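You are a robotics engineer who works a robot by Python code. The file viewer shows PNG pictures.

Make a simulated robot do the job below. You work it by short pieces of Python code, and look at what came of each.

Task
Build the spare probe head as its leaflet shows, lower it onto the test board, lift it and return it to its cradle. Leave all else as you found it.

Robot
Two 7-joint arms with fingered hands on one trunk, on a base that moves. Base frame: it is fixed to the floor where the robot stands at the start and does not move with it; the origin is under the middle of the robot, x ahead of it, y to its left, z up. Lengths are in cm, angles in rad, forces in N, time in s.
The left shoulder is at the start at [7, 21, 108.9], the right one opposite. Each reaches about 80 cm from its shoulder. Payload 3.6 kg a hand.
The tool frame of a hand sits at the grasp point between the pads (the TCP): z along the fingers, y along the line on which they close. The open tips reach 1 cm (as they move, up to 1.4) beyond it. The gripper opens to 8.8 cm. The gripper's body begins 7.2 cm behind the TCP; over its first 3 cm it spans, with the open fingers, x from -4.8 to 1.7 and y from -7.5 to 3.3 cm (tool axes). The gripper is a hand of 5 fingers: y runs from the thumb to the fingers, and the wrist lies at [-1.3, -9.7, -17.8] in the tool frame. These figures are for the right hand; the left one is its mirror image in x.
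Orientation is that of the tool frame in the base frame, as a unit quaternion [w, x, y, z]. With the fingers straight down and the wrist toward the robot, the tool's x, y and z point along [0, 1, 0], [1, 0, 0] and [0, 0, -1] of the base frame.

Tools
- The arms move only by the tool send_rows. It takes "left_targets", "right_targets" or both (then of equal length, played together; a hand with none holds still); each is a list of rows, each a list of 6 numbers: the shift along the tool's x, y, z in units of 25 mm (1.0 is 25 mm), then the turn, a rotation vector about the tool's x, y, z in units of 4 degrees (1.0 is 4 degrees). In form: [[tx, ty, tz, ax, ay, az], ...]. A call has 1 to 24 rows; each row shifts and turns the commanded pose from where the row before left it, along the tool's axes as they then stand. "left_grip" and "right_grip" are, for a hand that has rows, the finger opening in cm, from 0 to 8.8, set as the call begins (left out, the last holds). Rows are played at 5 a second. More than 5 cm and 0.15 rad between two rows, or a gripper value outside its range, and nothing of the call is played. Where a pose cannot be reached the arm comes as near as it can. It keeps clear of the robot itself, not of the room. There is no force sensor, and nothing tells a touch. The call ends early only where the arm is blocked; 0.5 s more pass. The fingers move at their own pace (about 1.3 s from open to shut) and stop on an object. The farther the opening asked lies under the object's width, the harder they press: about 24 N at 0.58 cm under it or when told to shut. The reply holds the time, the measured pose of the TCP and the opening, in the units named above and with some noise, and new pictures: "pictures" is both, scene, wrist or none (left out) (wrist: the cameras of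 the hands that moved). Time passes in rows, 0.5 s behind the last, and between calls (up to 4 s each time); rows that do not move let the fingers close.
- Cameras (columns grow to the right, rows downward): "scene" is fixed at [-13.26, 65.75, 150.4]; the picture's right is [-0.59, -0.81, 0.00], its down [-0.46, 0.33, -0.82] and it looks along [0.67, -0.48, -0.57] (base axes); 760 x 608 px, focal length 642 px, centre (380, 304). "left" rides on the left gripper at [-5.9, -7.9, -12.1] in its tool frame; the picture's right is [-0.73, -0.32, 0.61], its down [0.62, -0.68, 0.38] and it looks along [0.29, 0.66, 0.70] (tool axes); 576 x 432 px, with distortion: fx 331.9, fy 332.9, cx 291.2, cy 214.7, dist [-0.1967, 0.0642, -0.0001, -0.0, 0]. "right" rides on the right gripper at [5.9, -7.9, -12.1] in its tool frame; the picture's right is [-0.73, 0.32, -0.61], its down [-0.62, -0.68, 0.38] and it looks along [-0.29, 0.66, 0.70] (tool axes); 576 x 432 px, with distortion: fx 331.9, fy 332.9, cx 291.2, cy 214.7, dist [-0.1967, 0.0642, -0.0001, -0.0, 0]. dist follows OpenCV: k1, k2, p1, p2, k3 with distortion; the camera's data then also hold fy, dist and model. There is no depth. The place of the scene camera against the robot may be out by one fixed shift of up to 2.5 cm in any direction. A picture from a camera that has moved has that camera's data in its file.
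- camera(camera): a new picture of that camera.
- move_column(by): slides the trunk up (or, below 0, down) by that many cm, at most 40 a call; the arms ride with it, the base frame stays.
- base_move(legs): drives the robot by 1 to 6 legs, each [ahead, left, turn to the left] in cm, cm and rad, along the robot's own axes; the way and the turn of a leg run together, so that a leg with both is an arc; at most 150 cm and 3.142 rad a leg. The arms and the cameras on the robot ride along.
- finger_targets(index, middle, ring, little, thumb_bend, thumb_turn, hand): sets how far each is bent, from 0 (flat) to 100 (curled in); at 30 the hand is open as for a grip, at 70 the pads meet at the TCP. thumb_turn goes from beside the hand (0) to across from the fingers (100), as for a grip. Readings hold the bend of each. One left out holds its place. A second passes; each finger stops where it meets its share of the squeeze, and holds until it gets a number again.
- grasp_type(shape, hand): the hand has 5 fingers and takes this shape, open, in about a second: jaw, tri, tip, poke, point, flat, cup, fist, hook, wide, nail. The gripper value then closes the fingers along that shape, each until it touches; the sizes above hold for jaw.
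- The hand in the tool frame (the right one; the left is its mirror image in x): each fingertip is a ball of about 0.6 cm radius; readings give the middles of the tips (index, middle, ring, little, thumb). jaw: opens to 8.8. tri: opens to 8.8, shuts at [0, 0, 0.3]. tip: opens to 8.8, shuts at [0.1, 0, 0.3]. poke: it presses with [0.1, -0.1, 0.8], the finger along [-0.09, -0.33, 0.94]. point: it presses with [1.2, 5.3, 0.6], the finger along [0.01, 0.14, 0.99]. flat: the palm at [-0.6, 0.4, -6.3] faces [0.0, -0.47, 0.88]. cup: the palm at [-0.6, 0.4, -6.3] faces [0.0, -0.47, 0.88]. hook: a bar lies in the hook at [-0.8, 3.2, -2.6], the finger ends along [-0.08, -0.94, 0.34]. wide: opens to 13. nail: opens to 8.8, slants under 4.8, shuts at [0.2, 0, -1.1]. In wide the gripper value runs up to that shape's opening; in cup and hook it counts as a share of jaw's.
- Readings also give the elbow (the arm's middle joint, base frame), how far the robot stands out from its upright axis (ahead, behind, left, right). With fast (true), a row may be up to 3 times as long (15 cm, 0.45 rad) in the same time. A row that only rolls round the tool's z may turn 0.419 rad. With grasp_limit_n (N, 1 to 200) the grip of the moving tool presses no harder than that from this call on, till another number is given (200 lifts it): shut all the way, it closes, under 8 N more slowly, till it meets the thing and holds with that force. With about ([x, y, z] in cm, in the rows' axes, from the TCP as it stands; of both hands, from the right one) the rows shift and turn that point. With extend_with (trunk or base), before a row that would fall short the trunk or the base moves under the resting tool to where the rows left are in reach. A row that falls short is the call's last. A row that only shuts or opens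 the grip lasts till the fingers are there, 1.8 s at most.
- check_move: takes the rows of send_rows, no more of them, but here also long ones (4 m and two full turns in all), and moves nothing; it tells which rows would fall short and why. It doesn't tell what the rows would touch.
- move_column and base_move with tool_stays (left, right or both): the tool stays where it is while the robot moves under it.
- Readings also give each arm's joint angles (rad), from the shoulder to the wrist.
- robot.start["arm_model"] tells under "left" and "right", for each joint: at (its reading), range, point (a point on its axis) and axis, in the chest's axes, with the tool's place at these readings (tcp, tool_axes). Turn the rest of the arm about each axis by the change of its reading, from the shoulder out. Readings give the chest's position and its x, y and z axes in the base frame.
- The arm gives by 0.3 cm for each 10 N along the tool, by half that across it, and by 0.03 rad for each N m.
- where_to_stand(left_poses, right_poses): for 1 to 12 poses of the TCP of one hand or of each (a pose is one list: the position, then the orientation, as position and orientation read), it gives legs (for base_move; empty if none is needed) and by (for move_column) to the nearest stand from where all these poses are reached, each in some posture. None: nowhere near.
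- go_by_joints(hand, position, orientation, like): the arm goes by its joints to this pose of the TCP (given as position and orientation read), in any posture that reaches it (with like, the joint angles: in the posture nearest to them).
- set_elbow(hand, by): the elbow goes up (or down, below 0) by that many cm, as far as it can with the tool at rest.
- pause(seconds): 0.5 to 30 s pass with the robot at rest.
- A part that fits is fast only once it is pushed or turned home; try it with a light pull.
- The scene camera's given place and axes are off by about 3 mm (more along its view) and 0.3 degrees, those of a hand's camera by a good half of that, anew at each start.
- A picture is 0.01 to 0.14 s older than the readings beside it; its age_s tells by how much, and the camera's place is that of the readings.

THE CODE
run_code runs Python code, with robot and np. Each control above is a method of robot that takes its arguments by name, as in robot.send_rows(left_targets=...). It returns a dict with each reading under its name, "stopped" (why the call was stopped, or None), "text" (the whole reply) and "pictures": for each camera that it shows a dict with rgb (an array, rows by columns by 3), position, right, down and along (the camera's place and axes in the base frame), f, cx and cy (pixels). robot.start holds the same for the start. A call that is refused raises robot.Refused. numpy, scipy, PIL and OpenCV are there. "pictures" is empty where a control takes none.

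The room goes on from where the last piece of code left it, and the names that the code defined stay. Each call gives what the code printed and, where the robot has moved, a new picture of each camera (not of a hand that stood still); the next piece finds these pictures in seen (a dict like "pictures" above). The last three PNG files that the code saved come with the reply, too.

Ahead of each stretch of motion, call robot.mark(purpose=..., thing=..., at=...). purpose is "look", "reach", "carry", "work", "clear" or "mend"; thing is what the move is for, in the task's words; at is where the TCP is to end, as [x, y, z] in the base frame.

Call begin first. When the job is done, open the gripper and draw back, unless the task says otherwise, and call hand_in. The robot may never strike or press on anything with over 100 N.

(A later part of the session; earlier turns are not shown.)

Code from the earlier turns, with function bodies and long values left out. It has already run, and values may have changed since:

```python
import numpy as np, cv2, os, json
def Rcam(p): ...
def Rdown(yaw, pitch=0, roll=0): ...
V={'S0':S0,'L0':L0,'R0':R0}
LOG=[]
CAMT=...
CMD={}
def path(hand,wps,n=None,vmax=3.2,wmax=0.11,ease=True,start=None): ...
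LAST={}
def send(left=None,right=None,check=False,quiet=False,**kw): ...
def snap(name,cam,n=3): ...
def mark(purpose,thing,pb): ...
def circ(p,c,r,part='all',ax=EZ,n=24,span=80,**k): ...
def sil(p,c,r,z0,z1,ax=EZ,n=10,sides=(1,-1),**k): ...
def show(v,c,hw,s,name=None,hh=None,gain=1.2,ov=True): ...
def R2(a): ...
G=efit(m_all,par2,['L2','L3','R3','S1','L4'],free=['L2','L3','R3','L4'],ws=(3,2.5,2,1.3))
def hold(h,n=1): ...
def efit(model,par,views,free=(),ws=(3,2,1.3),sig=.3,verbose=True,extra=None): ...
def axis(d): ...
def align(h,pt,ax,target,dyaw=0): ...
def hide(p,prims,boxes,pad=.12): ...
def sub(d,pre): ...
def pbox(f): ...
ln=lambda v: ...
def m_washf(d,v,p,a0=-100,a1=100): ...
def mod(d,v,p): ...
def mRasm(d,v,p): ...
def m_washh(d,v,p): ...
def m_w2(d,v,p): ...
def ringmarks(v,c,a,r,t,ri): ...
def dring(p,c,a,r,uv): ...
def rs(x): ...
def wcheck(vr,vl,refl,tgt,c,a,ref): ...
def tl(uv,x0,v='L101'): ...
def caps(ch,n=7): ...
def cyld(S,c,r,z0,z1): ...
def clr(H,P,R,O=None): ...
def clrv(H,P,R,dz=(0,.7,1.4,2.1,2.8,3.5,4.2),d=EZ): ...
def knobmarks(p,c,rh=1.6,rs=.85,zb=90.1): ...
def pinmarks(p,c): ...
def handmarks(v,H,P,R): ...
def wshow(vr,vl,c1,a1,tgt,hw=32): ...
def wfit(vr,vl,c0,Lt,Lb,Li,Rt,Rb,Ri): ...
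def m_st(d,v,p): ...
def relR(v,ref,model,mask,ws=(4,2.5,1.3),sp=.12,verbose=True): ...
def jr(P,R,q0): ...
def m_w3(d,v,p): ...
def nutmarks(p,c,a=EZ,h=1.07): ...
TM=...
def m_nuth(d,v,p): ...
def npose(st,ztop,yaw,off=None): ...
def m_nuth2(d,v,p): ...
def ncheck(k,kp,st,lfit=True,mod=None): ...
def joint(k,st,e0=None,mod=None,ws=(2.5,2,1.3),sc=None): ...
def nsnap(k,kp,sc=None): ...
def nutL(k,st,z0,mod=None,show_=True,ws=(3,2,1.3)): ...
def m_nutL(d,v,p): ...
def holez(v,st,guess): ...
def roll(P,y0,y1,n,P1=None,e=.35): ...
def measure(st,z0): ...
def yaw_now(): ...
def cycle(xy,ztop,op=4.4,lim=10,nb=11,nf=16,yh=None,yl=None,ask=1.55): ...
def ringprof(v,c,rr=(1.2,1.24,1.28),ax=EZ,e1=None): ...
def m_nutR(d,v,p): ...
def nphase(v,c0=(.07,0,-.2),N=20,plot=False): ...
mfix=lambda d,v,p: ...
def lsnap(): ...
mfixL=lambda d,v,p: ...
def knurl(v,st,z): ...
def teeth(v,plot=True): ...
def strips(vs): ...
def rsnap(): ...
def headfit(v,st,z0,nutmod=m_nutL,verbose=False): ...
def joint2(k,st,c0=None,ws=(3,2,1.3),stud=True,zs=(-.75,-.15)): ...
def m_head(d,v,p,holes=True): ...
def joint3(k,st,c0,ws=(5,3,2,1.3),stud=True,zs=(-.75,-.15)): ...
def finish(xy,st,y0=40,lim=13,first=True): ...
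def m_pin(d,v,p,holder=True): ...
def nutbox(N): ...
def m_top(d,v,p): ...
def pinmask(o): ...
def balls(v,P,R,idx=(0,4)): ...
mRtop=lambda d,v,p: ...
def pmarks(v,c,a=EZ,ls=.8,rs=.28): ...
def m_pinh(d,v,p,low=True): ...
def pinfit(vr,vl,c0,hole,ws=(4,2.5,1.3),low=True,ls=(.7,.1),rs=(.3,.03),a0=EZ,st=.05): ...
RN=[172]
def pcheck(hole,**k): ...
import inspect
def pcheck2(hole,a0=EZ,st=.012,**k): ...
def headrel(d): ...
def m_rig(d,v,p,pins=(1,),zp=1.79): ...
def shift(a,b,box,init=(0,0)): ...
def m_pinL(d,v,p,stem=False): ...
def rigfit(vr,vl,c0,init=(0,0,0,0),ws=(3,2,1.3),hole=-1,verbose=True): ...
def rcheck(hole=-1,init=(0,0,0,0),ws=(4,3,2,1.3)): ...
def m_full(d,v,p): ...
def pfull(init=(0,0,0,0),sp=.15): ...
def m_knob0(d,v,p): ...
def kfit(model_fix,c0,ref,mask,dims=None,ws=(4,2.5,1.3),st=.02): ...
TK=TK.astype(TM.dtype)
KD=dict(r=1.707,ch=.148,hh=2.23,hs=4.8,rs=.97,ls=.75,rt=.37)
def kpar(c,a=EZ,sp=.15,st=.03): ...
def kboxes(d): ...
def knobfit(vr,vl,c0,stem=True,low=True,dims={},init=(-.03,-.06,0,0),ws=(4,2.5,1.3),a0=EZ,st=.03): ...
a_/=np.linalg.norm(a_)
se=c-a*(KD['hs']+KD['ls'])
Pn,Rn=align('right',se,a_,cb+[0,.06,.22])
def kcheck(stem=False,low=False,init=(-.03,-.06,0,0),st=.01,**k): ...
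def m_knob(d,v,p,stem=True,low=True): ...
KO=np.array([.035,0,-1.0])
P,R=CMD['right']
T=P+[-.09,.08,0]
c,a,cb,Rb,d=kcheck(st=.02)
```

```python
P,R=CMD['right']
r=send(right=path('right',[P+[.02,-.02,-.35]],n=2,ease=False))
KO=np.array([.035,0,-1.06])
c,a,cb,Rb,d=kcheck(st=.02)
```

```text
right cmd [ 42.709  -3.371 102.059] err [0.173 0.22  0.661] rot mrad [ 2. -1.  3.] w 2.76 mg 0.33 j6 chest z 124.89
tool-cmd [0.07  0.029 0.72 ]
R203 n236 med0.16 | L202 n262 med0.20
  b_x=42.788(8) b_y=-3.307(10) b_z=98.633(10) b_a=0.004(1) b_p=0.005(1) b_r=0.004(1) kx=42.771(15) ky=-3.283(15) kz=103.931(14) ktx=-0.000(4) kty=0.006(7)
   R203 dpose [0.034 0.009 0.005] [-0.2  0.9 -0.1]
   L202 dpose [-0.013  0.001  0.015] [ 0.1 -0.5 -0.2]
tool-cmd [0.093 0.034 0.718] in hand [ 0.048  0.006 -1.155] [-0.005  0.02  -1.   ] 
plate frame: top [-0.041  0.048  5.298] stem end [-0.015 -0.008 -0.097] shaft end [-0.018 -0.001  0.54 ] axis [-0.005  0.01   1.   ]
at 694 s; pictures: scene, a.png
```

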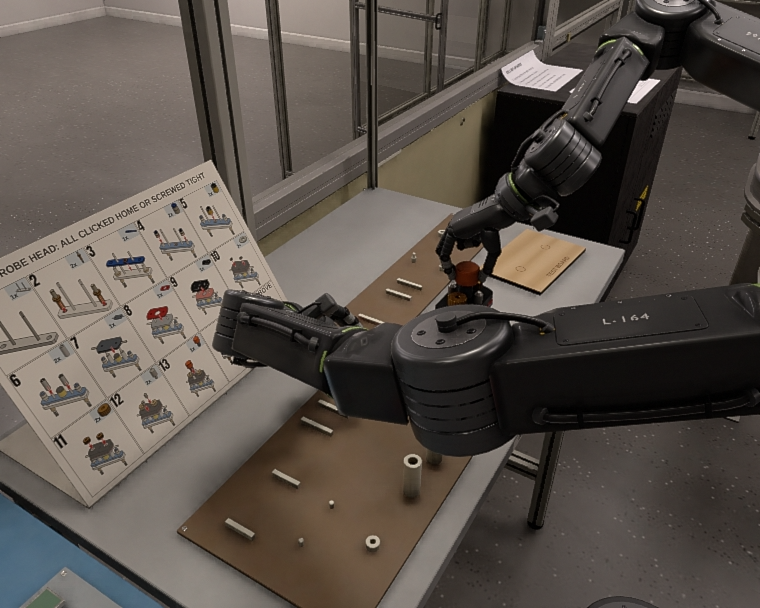

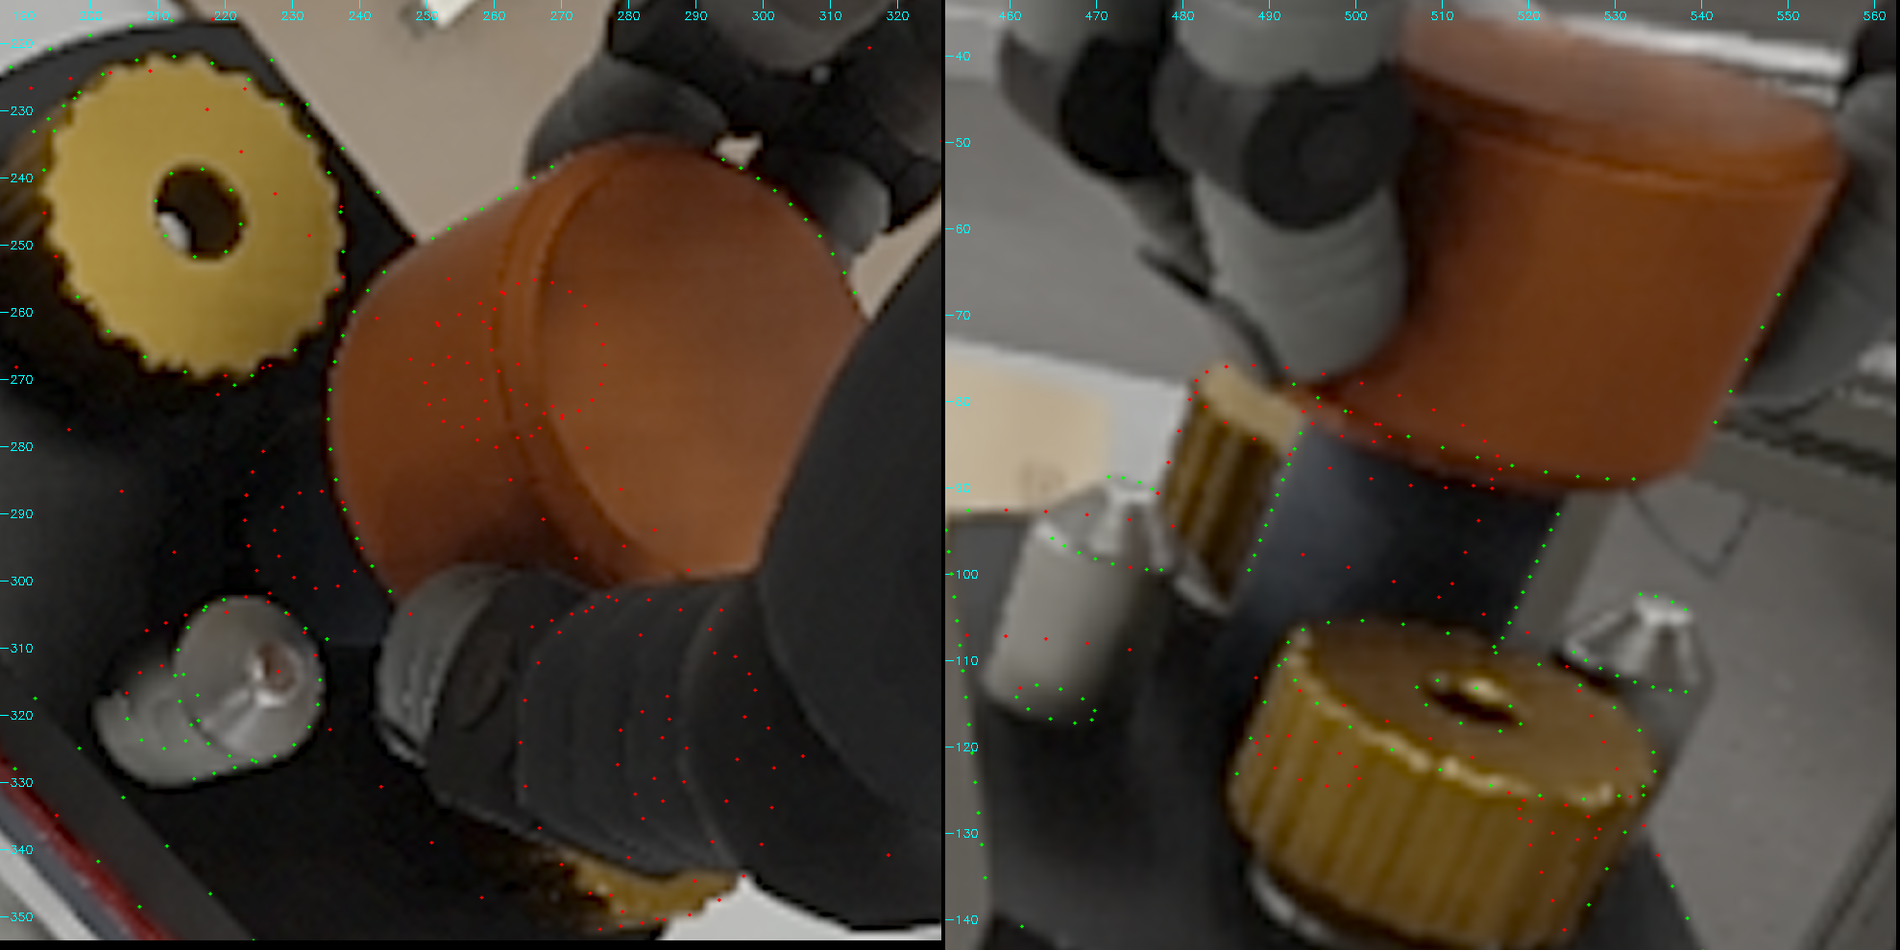

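```python
def yawof(R): return np.degrees(np.arctan2(R[1,1],R[0,1]))
for l in LOG:
    if 'cmd' in l and 500<l['time']<622: print(round(l['time'],1), l['cmd']['right'][0], round(yawof(l['cmd']['right'][1])), l.get('right_gripper_width'))
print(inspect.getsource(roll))
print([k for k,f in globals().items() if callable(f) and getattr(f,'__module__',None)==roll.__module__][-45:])
```

```text
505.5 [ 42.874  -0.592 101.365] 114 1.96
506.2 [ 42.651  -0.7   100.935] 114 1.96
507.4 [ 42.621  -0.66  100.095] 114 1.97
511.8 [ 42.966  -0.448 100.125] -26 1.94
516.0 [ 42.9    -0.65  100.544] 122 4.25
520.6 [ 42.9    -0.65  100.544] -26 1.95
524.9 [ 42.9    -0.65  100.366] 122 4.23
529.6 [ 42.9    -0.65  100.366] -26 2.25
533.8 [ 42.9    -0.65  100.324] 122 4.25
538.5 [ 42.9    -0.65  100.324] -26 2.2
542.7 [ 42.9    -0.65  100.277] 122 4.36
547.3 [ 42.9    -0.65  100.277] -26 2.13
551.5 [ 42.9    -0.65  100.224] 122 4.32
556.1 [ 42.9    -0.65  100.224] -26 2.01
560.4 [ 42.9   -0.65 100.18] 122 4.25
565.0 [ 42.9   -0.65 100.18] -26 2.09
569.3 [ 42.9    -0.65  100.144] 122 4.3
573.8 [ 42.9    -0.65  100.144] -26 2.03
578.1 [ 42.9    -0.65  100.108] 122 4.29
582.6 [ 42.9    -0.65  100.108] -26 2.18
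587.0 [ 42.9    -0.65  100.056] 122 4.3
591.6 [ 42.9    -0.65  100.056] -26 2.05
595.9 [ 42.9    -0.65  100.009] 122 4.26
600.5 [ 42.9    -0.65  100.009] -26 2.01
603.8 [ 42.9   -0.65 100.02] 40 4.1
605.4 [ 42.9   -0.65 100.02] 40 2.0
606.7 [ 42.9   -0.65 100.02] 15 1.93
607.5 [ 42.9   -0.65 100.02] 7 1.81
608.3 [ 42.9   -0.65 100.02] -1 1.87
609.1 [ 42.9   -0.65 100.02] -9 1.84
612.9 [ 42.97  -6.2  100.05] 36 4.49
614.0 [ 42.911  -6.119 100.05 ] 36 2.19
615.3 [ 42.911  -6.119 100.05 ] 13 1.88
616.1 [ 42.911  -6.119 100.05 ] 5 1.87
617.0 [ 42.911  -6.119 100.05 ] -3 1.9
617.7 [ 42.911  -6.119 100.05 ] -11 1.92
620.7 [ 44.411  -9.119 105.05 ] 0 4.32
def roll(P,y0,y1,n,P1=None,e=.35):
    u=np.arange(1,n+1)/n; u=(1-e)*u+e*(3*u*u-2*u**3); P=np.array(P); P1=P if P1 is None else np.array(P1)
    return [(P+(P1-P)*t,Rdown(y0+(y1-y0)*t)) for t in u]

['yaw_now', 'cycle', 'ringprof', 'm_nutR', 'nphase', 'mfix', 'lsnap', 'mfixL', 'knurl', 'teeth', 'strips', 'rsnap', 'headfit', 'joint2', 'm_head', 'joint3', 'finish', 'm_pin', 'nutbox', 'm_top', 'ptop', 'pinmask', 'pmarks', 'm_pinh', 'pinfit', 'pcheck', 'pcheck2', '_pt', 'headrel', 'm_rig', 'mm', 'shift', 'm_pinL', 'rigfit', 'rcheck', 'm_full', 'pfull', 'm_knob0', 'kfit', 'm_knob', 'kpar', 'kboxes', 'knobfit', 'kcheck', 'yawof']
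at 694 s; pictures: none, as the robot has not moved
```

```python
q=np.array(LAST['right_joint angles'])
for y in (-30,-26,-15,15,60,100,122,130,140):
    o=jr(np.array([42.75,-3.4,102.4]),Rdown(y),q); q=o[0]; print(y,'mg %.2f j%d err %.2f'%o[1:4],o[0],'elbow',o[4][3],'wrist',o[4][5],'cam',np.array([42.75,-3.4,102.4])+Rdown(y)@CAMT['right'][0])
print(CMD['left'][0], LAST['left_elbow'])
```

```text
-30 mg 0.23 j6 err 0.00 [ 2.13   0.027 -2.287  1.881  1.414 -1.188  2.328] elbow [ 28.098 -21.636 139.656] wrist [ 33.424   0.092 120.788] cam [ 38.869   5.619 114.49 ]
-26 mg 0.24 j6 err 0.00 [ 2.118  0.059 -2.274  1.905  1.358 -1.179  2.288] elbow [ 28.273 -22.598 139.39 ] wrist [ 33.184  -0.546 120.787] cam [ 38.25    5.326 114.49 ]
-15 mg 0.26 j6 err 0.00 [ 2.075  0.156 -2.232  1.965  1.211 -1.156  2.154] elbow [ 28.744 -25.513 138.244] wrist [ 32.762  -2.371 120.787] cam [ 36.667   4.307 114.49 ]
15 mg 0.34 j6 err 0.00 [ 1.847  0.457 -2.012  2.045  0.952 -1.072  1.568] elbow [ 28.989 -34.199 131.642] wrist [ 33.417  -7.386 120.784] cam [ 33.629   0.233 114.49 ]
60 mg 0.54 j6 err 0.00 [ 1.501  0.656 -1.621  1.913  1.323 -0.874  0.279] elbow [ 27.08  -39.442 123.041] wrist [ 38.696 -12.676 120.784] cam [ 33.731  -7.281 114.49 ]
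100 mg 0.39 j6 err 0.00 [ 1.508  0.559 -1.616  1.612  1.983 -1.019 -0.839] elbow [ 28.569 -36.818 123.151] wrist [ 45.371 -12.973 120.788] cam [ 38.336 -12.17  114.49 ]
122 mg 0.22 j6 err 0.00 [ 1.593  0.437 -1.741  1.418  2.25  -1.198 -1.325] elbow [ 30.086 -33.399 125.156] wrist [ 48.647 -11.197 120.79 ] cam [ 41.942 -13.185 114.49 ]
130 mg 0.15 j6 err 0.00 [ 1.628  0.383 -1.801  1.347  2.33  -1.268 -1.487] elbow [ 30.576 -31.844 126.026] wrist [ 49.635 -10.261 120.79 ] cam [ 43.312 -13.202 114.49 ]
140 mg 0.06 j6 err 0.01 [ 1.67   0.309 -1.882  1.262  2.415 -1.357 -1.681] elbow [ 31.073 -29.716 127.087] wrist [ 50.669  -8.912 120.791] cam [ 45.006 -12.955 114.49 ]
[52.081 11.186 95.711] [13.33, 40.25, 116.62]
at 694 s; pictures: none, as the robot has not moved
```

```python
P,R=CMD['right']
P1=P+[0,-.01,.33]; P2=P1+[.08,.02,-.01]
mark('work','orange knob: screw into the black plate',P2)
rows=path('right',[P1],n=2,ease=False)+path('right',[(P2,R2(np.radians(-41))@R)],n=7,start=(P1,R))
print(yawof(rows[-1][1]))
r=send(right=rows)
KO=np.array([.045,0,-1.1])
c,a,cb,Rb,d=kcheck(st=.02)
```

```text
-25.992734310926465
right cmd [ 42.789  -3.361 102.379] err [0.136 0.235 0.381] rot mrad [ 1.  0. 11.] w 2.7 mg 0.10 j6 chest z 125.15
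tool-cmd [-0.01   0.005  0.47 ]
R204 n199 med0.19 | L203 n261 med0.20
  b_x=42.792(8) b_y=-3.305(14) b_z=98.635(12) b_a=0.009(1) b_p=0.004(2) b_r=0.005(2) kx=42.770(16) ky=-3.258(21) kz=103.931(15) ktx=-0.007(4) kty=-0.003(4)
   R204 dpose [ 0.013  0.057 -0.083] [-2.1 -0.2  0.6]
   L203 dpose [-0.005  0.     0.019] [ 0.1 -0.2 -0.1]
tool-cmd [0.011 0.04  0.406] in hand [ 0.028 -0.033 -1.147] [-0.02   0.013 -1.   ] 
plate frame: top [-0.043  0.074  5.296] stem end [ 0.016  0.061 -0.098] shaft end [0.009 0.063 0.539] axis [-0.011  0.002  1.   ]
at 697 s; pictures: scene, right, a.png
```

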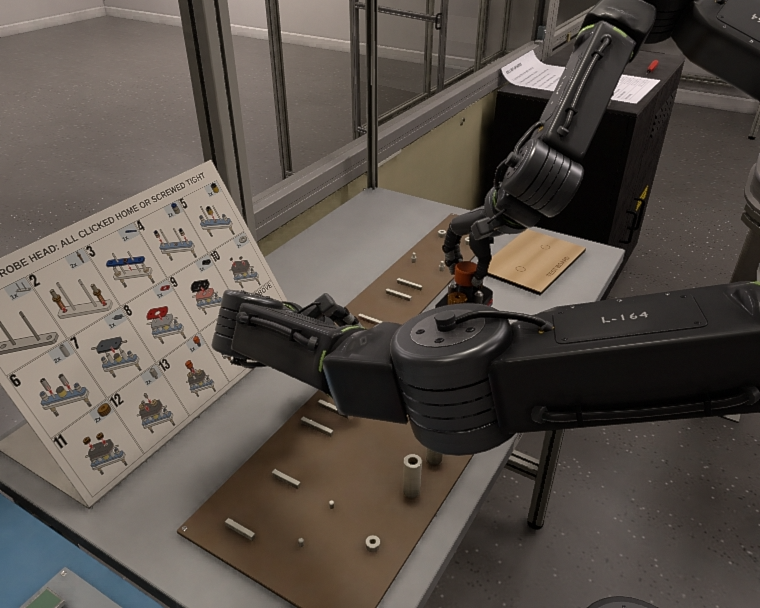

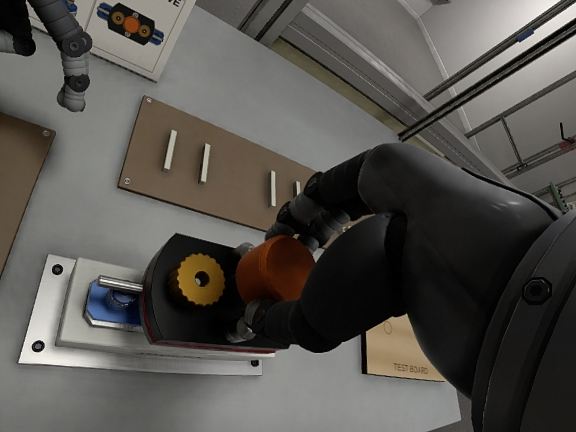

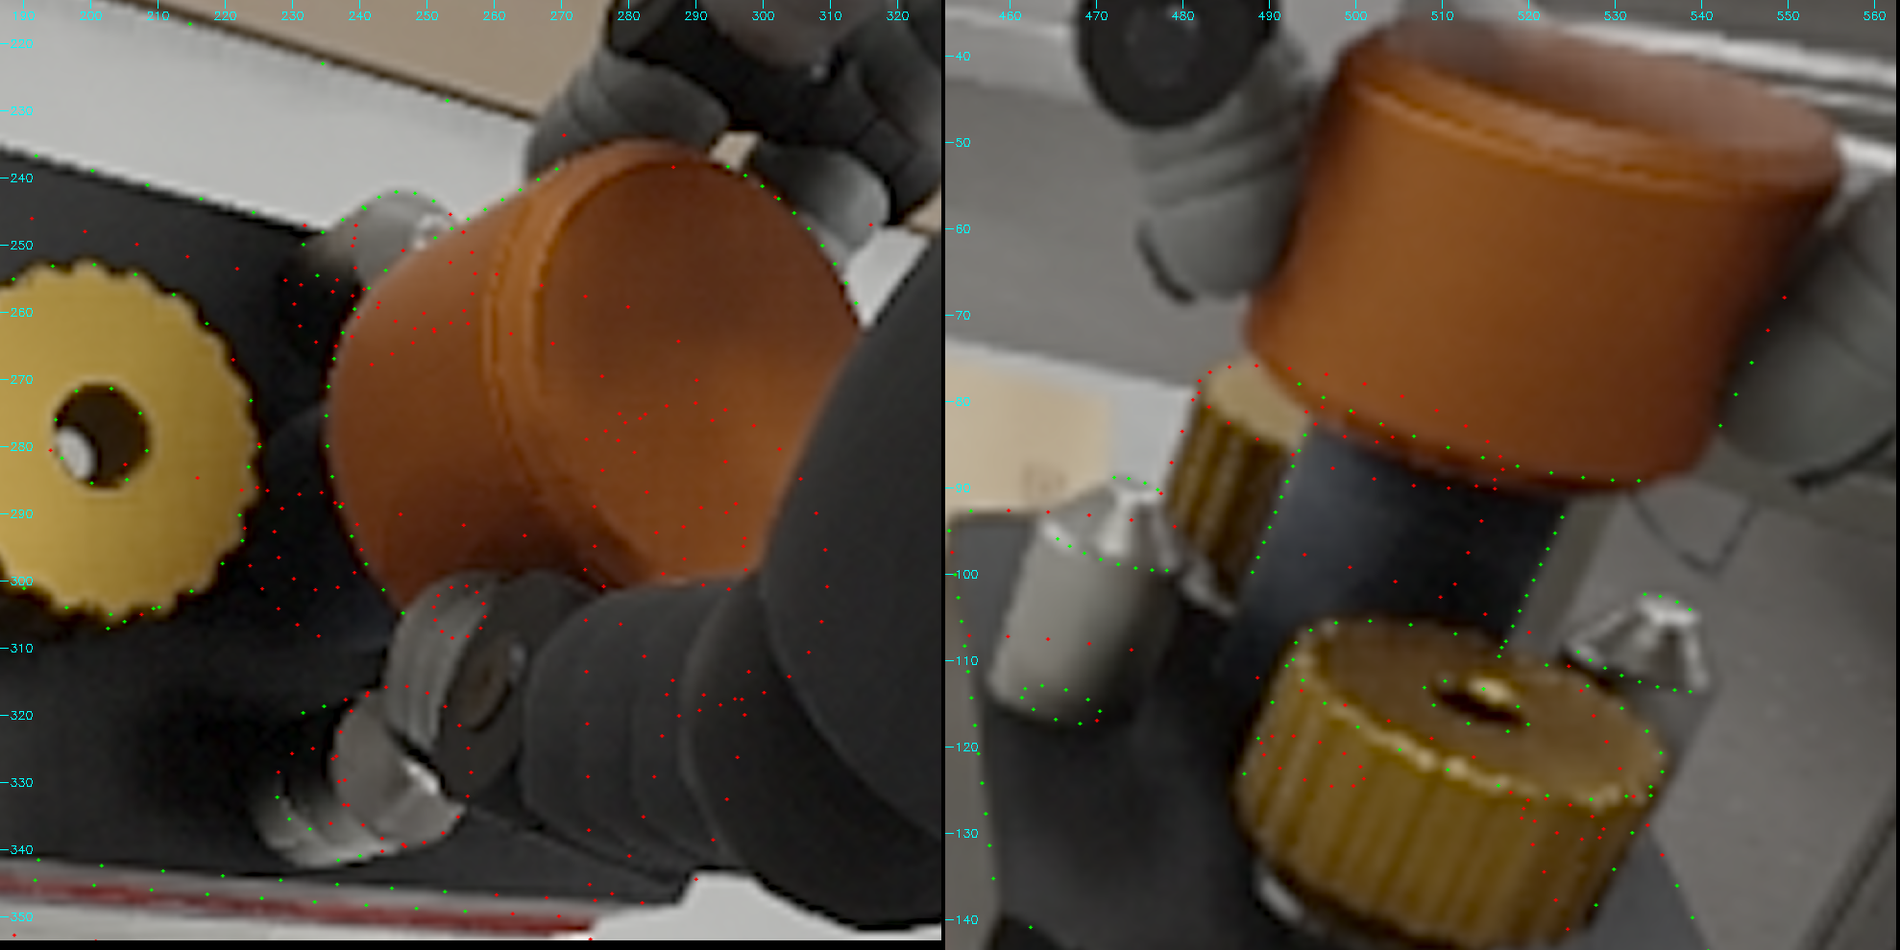

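```python
P,R=CMD['right']
r=send(right=path('right',[P+[0,0,.45]],n=3,ease=False))
KO=np.array([.035,-.02,-1.08])
c,a,cb,Rb,d=kcheck(st=.02)
```

```text
right cmd [ 42.789  -3.361 102.829] err [0.253 0.1   0.061] rot mrad [ 1.  0. 11.] w 2.69 mg 0.10 j6 chest z 125.05
tool-cmd [ 0.04  -0.012  0.136]
R205 n202 med0.18 | L204 n266 med0.20
  b_x=42.805(8) b_y=-3.299(14) b_z=98.640(12) b_a=0.007(1) b_p=0.003(2) b_r=0.005(2) kx=42.802(15) ky=-3.256(21) kz=103.935(15) ktx=-0.002(4) kty=-0.004(4)
   R205 dpose [-0.005  0.06  -0.081] [-2.  -0.8 -0.1]
   L204 dpose [ 0.002 -0.003  0.017] [0.2 0.  0. ]
tool-cmd [0.043 0.024 0.076] in hand [ 0.044 -0.044 -1.031] [-0.021  0.017 -1.   ] 
plate frame: top [-0.017  0.07   5.294] stem end [ 0.009  0.065 -0.101] shaft end [0.006 0.066 0.537] axis [-0.005  0.001  1.   ]
at 698 s; pictures: scene, a.png
```

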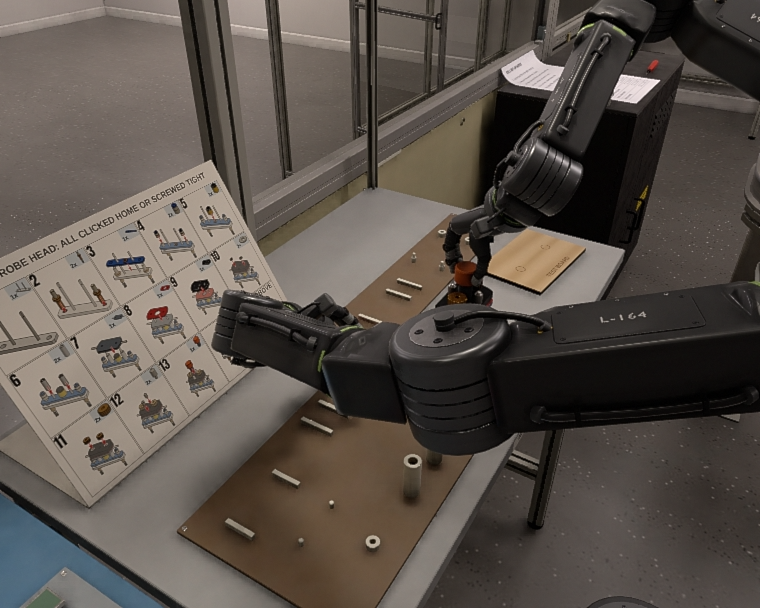

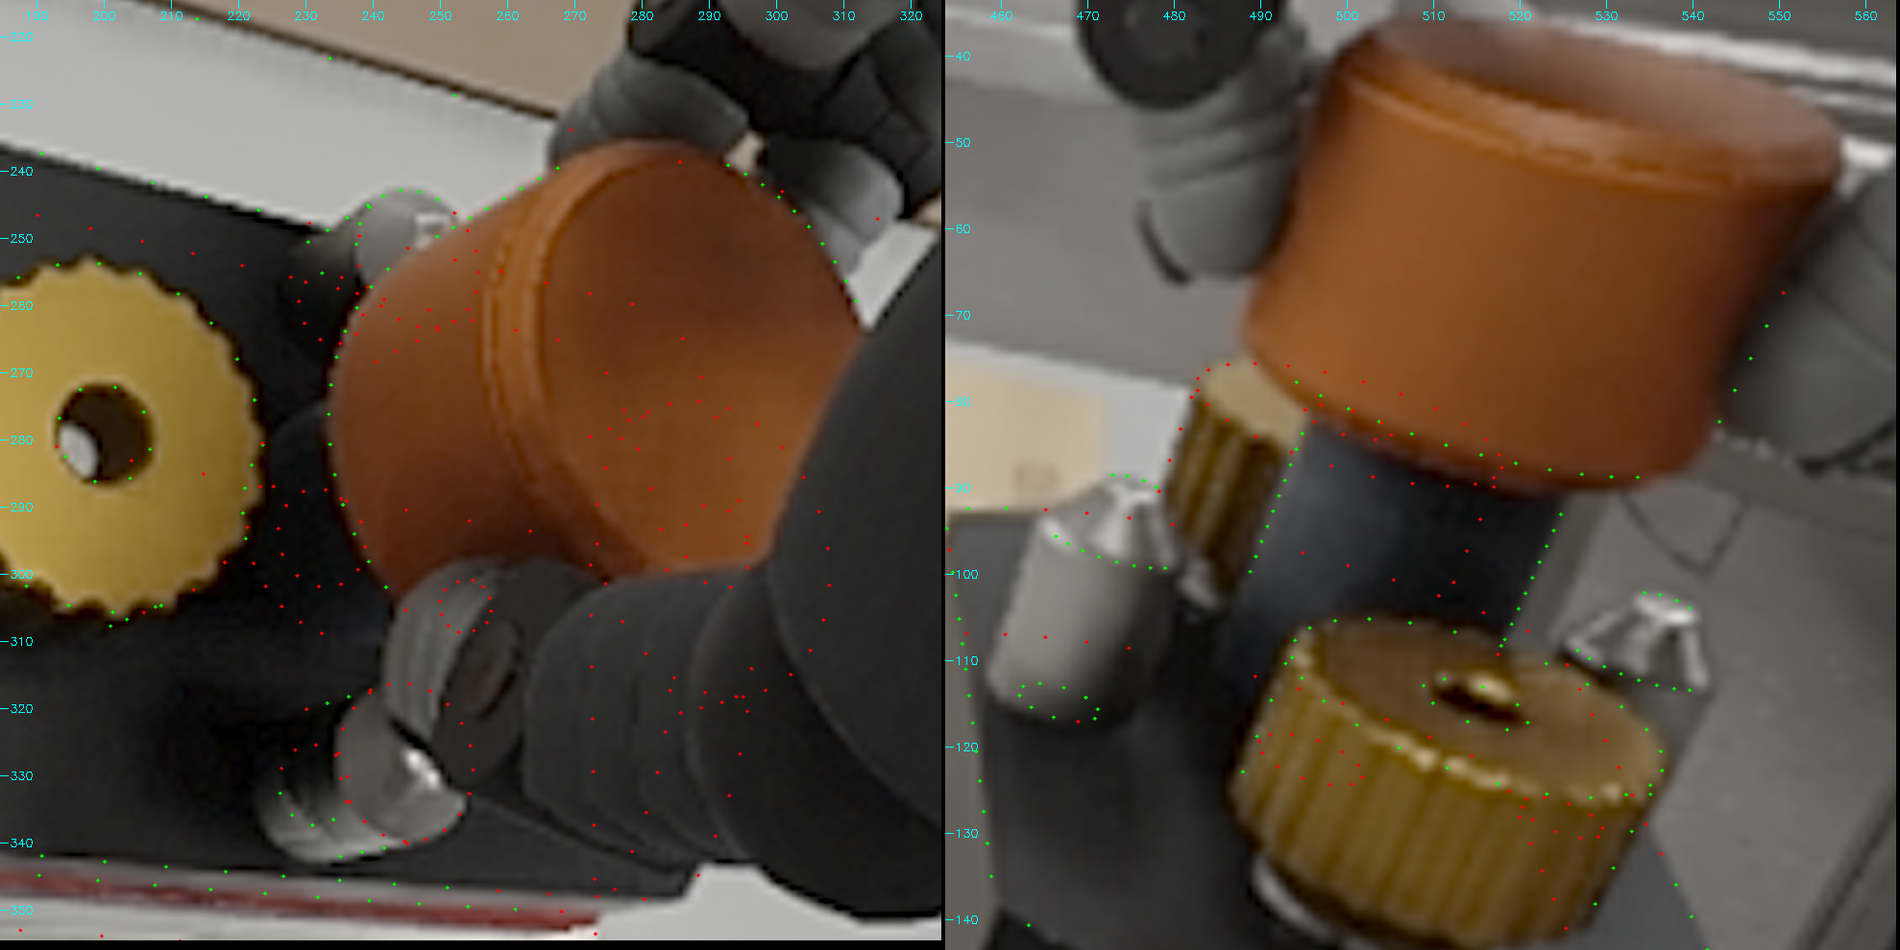

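```python
P,R=CMD['right']
r=send(right=path('right',[P+[0,0,.15]],n=1,ease=False))
KO=np.array([.04,-.04,-1.0])
c,a,cb,Rb,d=kcheck(st=.02)
```

```text
right cmd [ 42.789  -3.361 102.979] err [ 0.24   0.095 -0.059] rot mrad [ 1.  0. 11.] w 2.7 mg 0.10 j6 chest z 125.06
tool-cmd [ 0.018 -0.003  0.019]
R206 n206 med0.19 | L205 n263 med0.18
  b_x=42.813(8) b_y=-3.269(14) b_z=98.651(12) b_a=0.004(1) b_p=-0.000(2) b_r=0.004(2) kx=42.800(15) ky=-3.239(20) kz=103.937(15) ktx=-0.004(4) kty=-0.007(4)
   R206 dpose [-0.007  0.035 -0.073] [-1.2 -0.8  0. ]
   L205 dpose [ 0.001 -0.001  0.009] [ 0.1  0.  -0. ]
tool-cmd [ 0.021  0.018 -0.04 ] in hand [ 0.073 -0.037 -0.999] [-0.025  0.017 -1.   ] 
plate frame: top [-0.011  0.049  5.286] stem end [ 0.009  0.068 -0.109] shaft end [0.007 0.065 0.528] axis [-0.004 -0.003  1.   ]
at 698 s; pictures: scene, a.png
```

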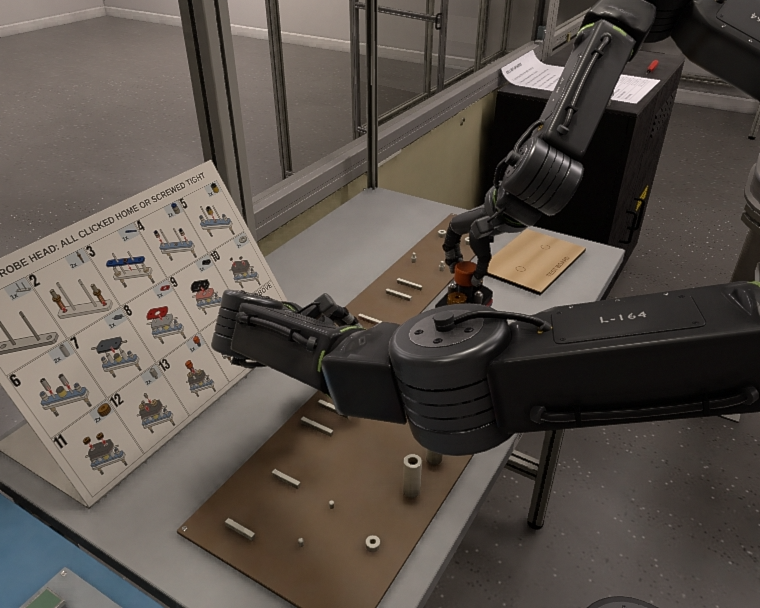

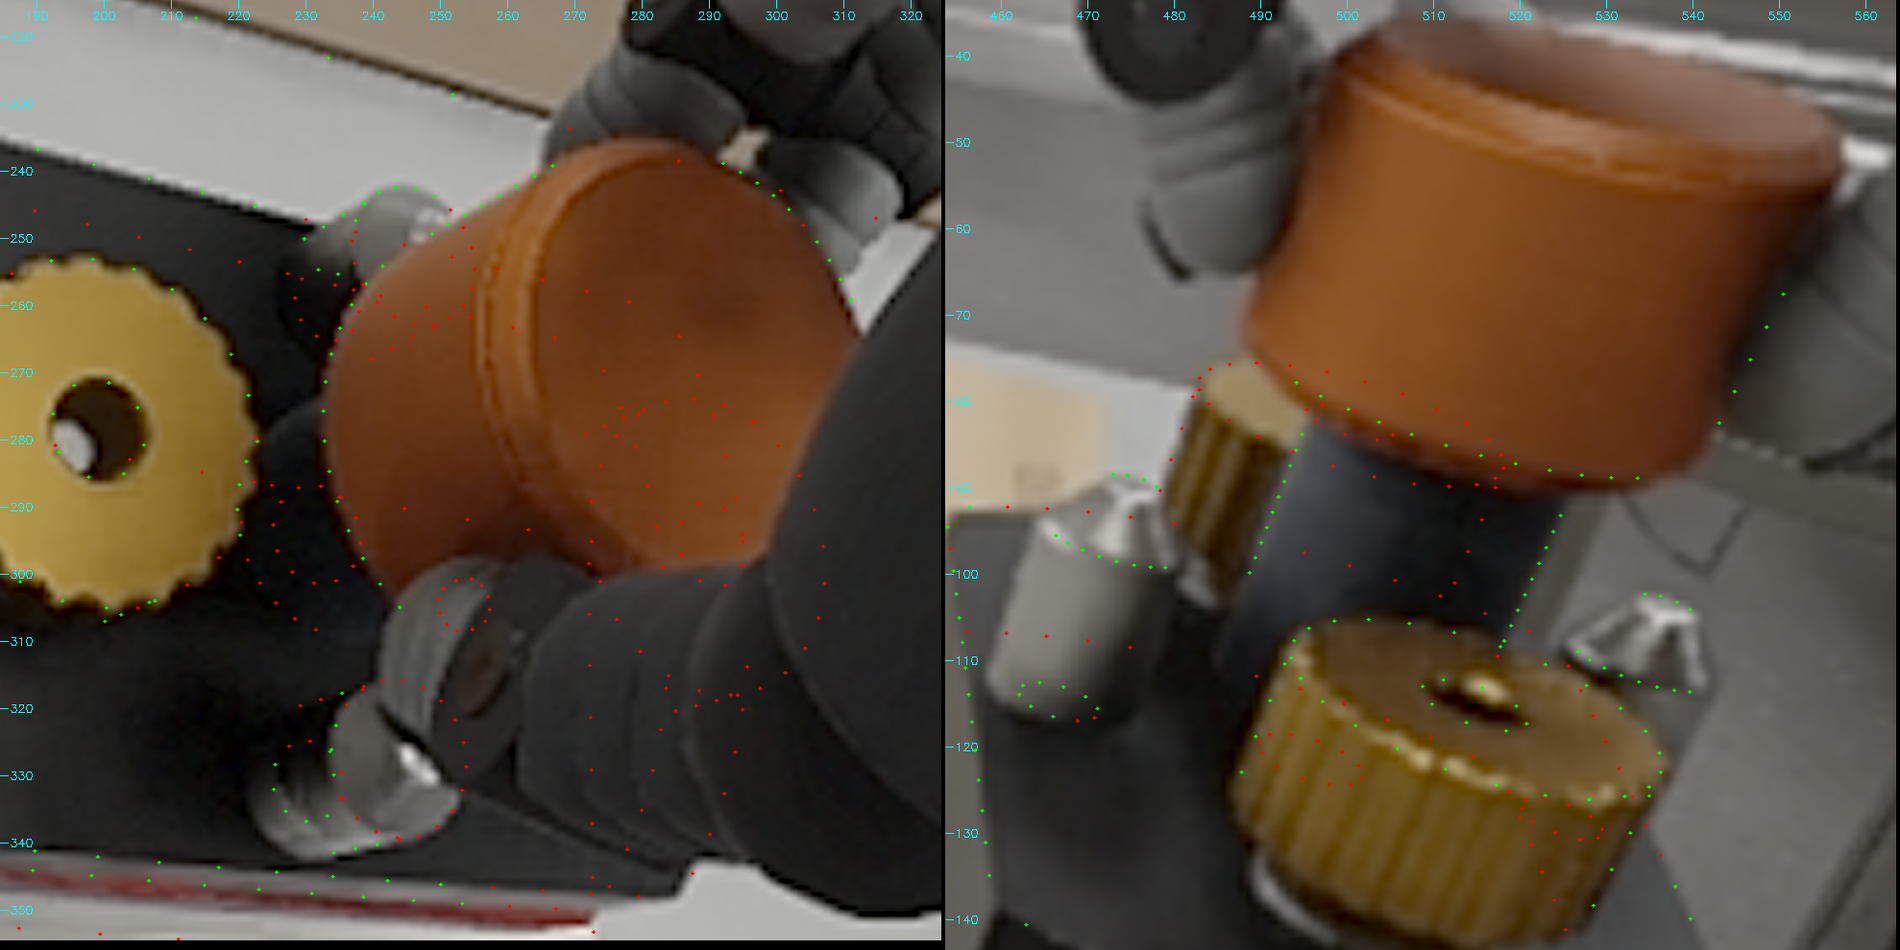

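```python
P,R=CMD['right']
Pk=np.array([42.8,-3.42,102.8])
mark('work','orange knob: screw into the black plate',Pk)
rows=[(P-[0,0,.18],R)]*2+[(Pk,Rdown(-26))]+roll(Pk,-26,122,11)
r=send(right=rows,right_grip=4.7,grasp_limit_n=11)
vr='R%d'%(RN[-1]+1); snap(vr,'right',5); RN.append(RN[-1]+1); vl=lsnap()
TKo=TK|TM; V[vr]['mask']=TKo
efit(mfix,{k:(x,0) for k,x in G.items()},[vr],free=[vr],ws=(6,4,2.5,1.3))
c,a,cb,Rb,d=knobfit(vr,vl,np.array([42.8,-3.28,103.93]),stem=False,low=False,st=.005)
print(LAST['right_fingertips'])
```

```text
right cmd [ 42.8   -3.42 102.8 ] err [ 0.09  -0.049  0.21 ] rot mrad [-0.  4.  3.] w 4.65 mg 0.22 j6 chest z 124.94
R207 n54 med0.16
   R207 dpose [-0.052  0.045  0.057] [ 2.4 -0.4 -5.9]
R207 n185 med0.23 | L206 n262 med0.21
  b_x=42.818(8) b_y=-3.306(13) b_z=98.638(12) b_a=-0.002(1) b_p=0.002(2) b_r=0.005(2) kx=42.776(13) ky=-3.344(18) kz=103.904(14) ktx=-0.004(3) kty=-0.002(4)
   R207 dpose [-0.061  0.012 -0.046] [-0.2 -2.  -0.4]
   L206 dpose [ 0.009 -0.002  0.008] [0.1 0.3 0.2]
tool-cmd [0.008 0.109 0.237] in hand [ 0.046 -0.008 -0.866] [ 0.006  0.003 -1.   ] 
plate frame: top [-0.053 -0.012  5.266] stem end [-0.019 -0.027 -0.129] shaft end [-0.023 -0.025  0.508] axis [-0.006  0.003  1.   ]
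[[0.67, 2.86, 0.38], [-0.72, 2.89, 0.26], [-2.11, -0.59, -4.68], [-3.12, -0.75, -5.14], [-0.02, -3.05, 0.24]]
at 702 s; pictures: scene, right, a.png
```

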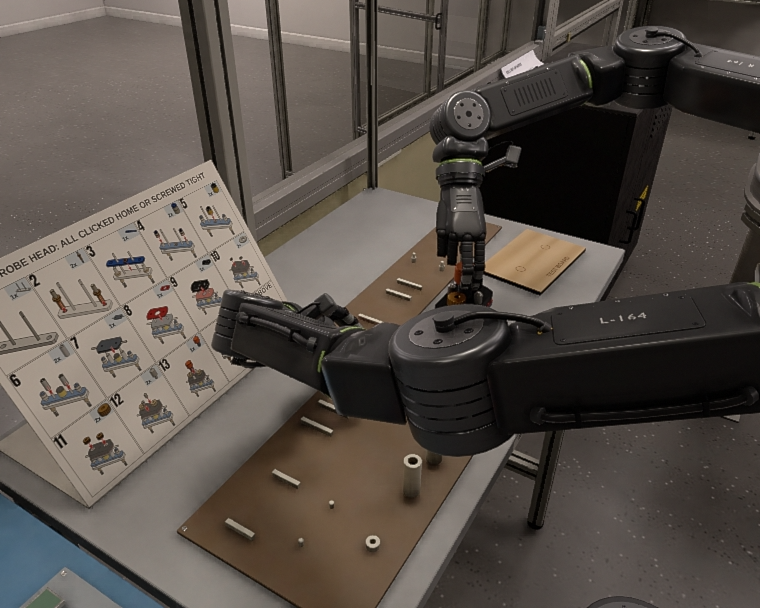

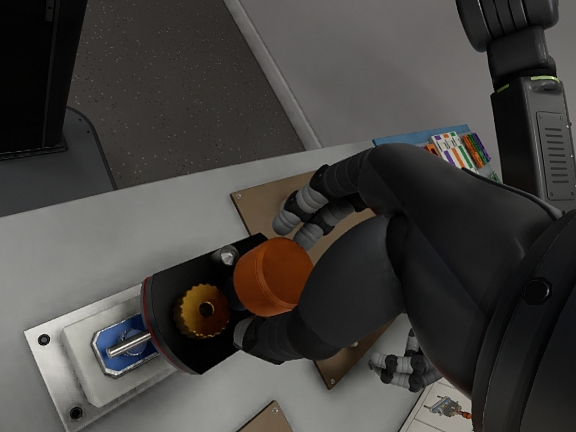

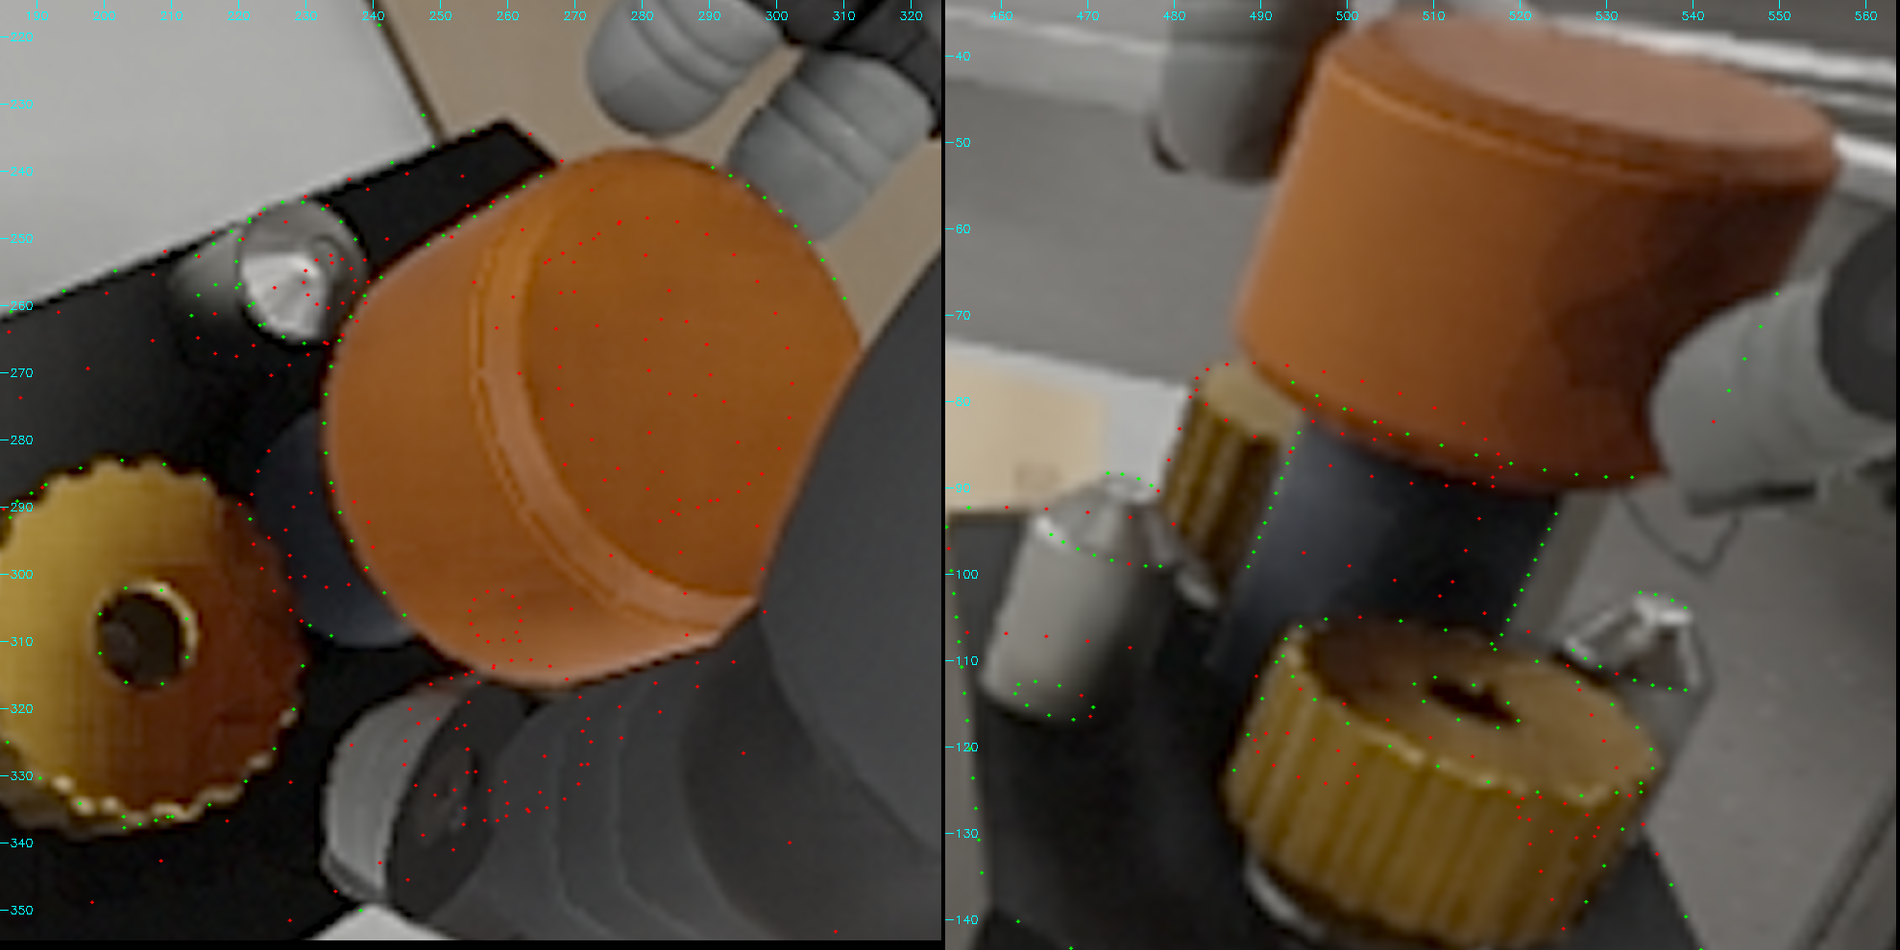

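```python
def kh(zk,verbose=False,show_=False):
    vl=lsnap(); V[vl]['prior']=(V[vl]['position'].copy(),Rcam(V[vl])); V[vl]['sp']=.01; V[vl]['sr']=.0003
    par=pfull((0,-.04,-.02,0),sp=.1); par['b_y']=(-3.29,.03); par.update(zF=(1.83,0),zN=(1.81,0),zk=(zk,.2))
    def mm(d,v,p):
        cb,Rb=headrel(d); c=cb+Rb@[-.02,.03,d['zk']]; k=dict(kx=c[0],ky=c[1],kz=c[2],ktx=Rb[0,2],kty=Rb[1,2]); a=Rb[:,2]
        o=m_knob(k,v,p,False,False)[:2]+[circ(p,c-a*(KD['hh']+.16),KD['r']-.14,(-40,50),ax=a,n=12,nomask=1)][:0]
        return o+hide(p,m_full(d,v,p),kboxes(k))
    d=efit(mm,par,[vl],ws=(2.,1.3),verbose=verbose)
    if show_: show(vl,np.array([42.8,-3.3,101]),55,9,'a.png',gain=1.7)
    print('knob top over plate %.3f  plate x %.3f y %.3f a %.3f p %.3f r %.3f'%(d['zk'],d['b_x'],d['b_y'],d['b_a'],d['b_p'],d['b_r']),'w',LAST['right_gripper_width'],'thumb',LAST['right_fingertips'][4]); return d['zk']
def stroke(z,lim=11,yl=-26):
    P0=np.array([42.8,-3.43,z]); P1=np.array([42.8,-3.40,z-.1])
    return send(right=hold('right',1)+roll(P0,122,yl,14,P1),right_grip=2.4,grasp_limit_n=lim)
def windup(z,yh=122,n=10):
    P0=np.array([42.8,-3.43,z]); Pc=CMD['right'][0]
    return send(right=hold('right',1)+roll(Pc,yaw_now(),yh,n,P0),right_grip=4.7,quiet=True)
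r=stroke(102.8)
zk=kh(5.25,True,True)
```

```text
right cmd [ 42.8  -3.4 102.7] err [0.06  0.117 0.25 ] rot mrad [ 3. -1.  8.] w 2.83 mg 0.09 j6 chest z 124.76
L207 n161 med0.25
  b_x=42.807(6) b_y=-3.293(20) b_z=98.648(10) b_a=-0.002(2) b_p=-0.004(2) b_r=0.001(2) zk=5.221(10)
knob top over plate 5.221  plate x 42.807 y -3.293 a -0.002 p -0.004 r 0.001 w 2.83 thumb [0.06, -1.97, 0.2]
at 706 s; pictures: scene, right, a.png
```

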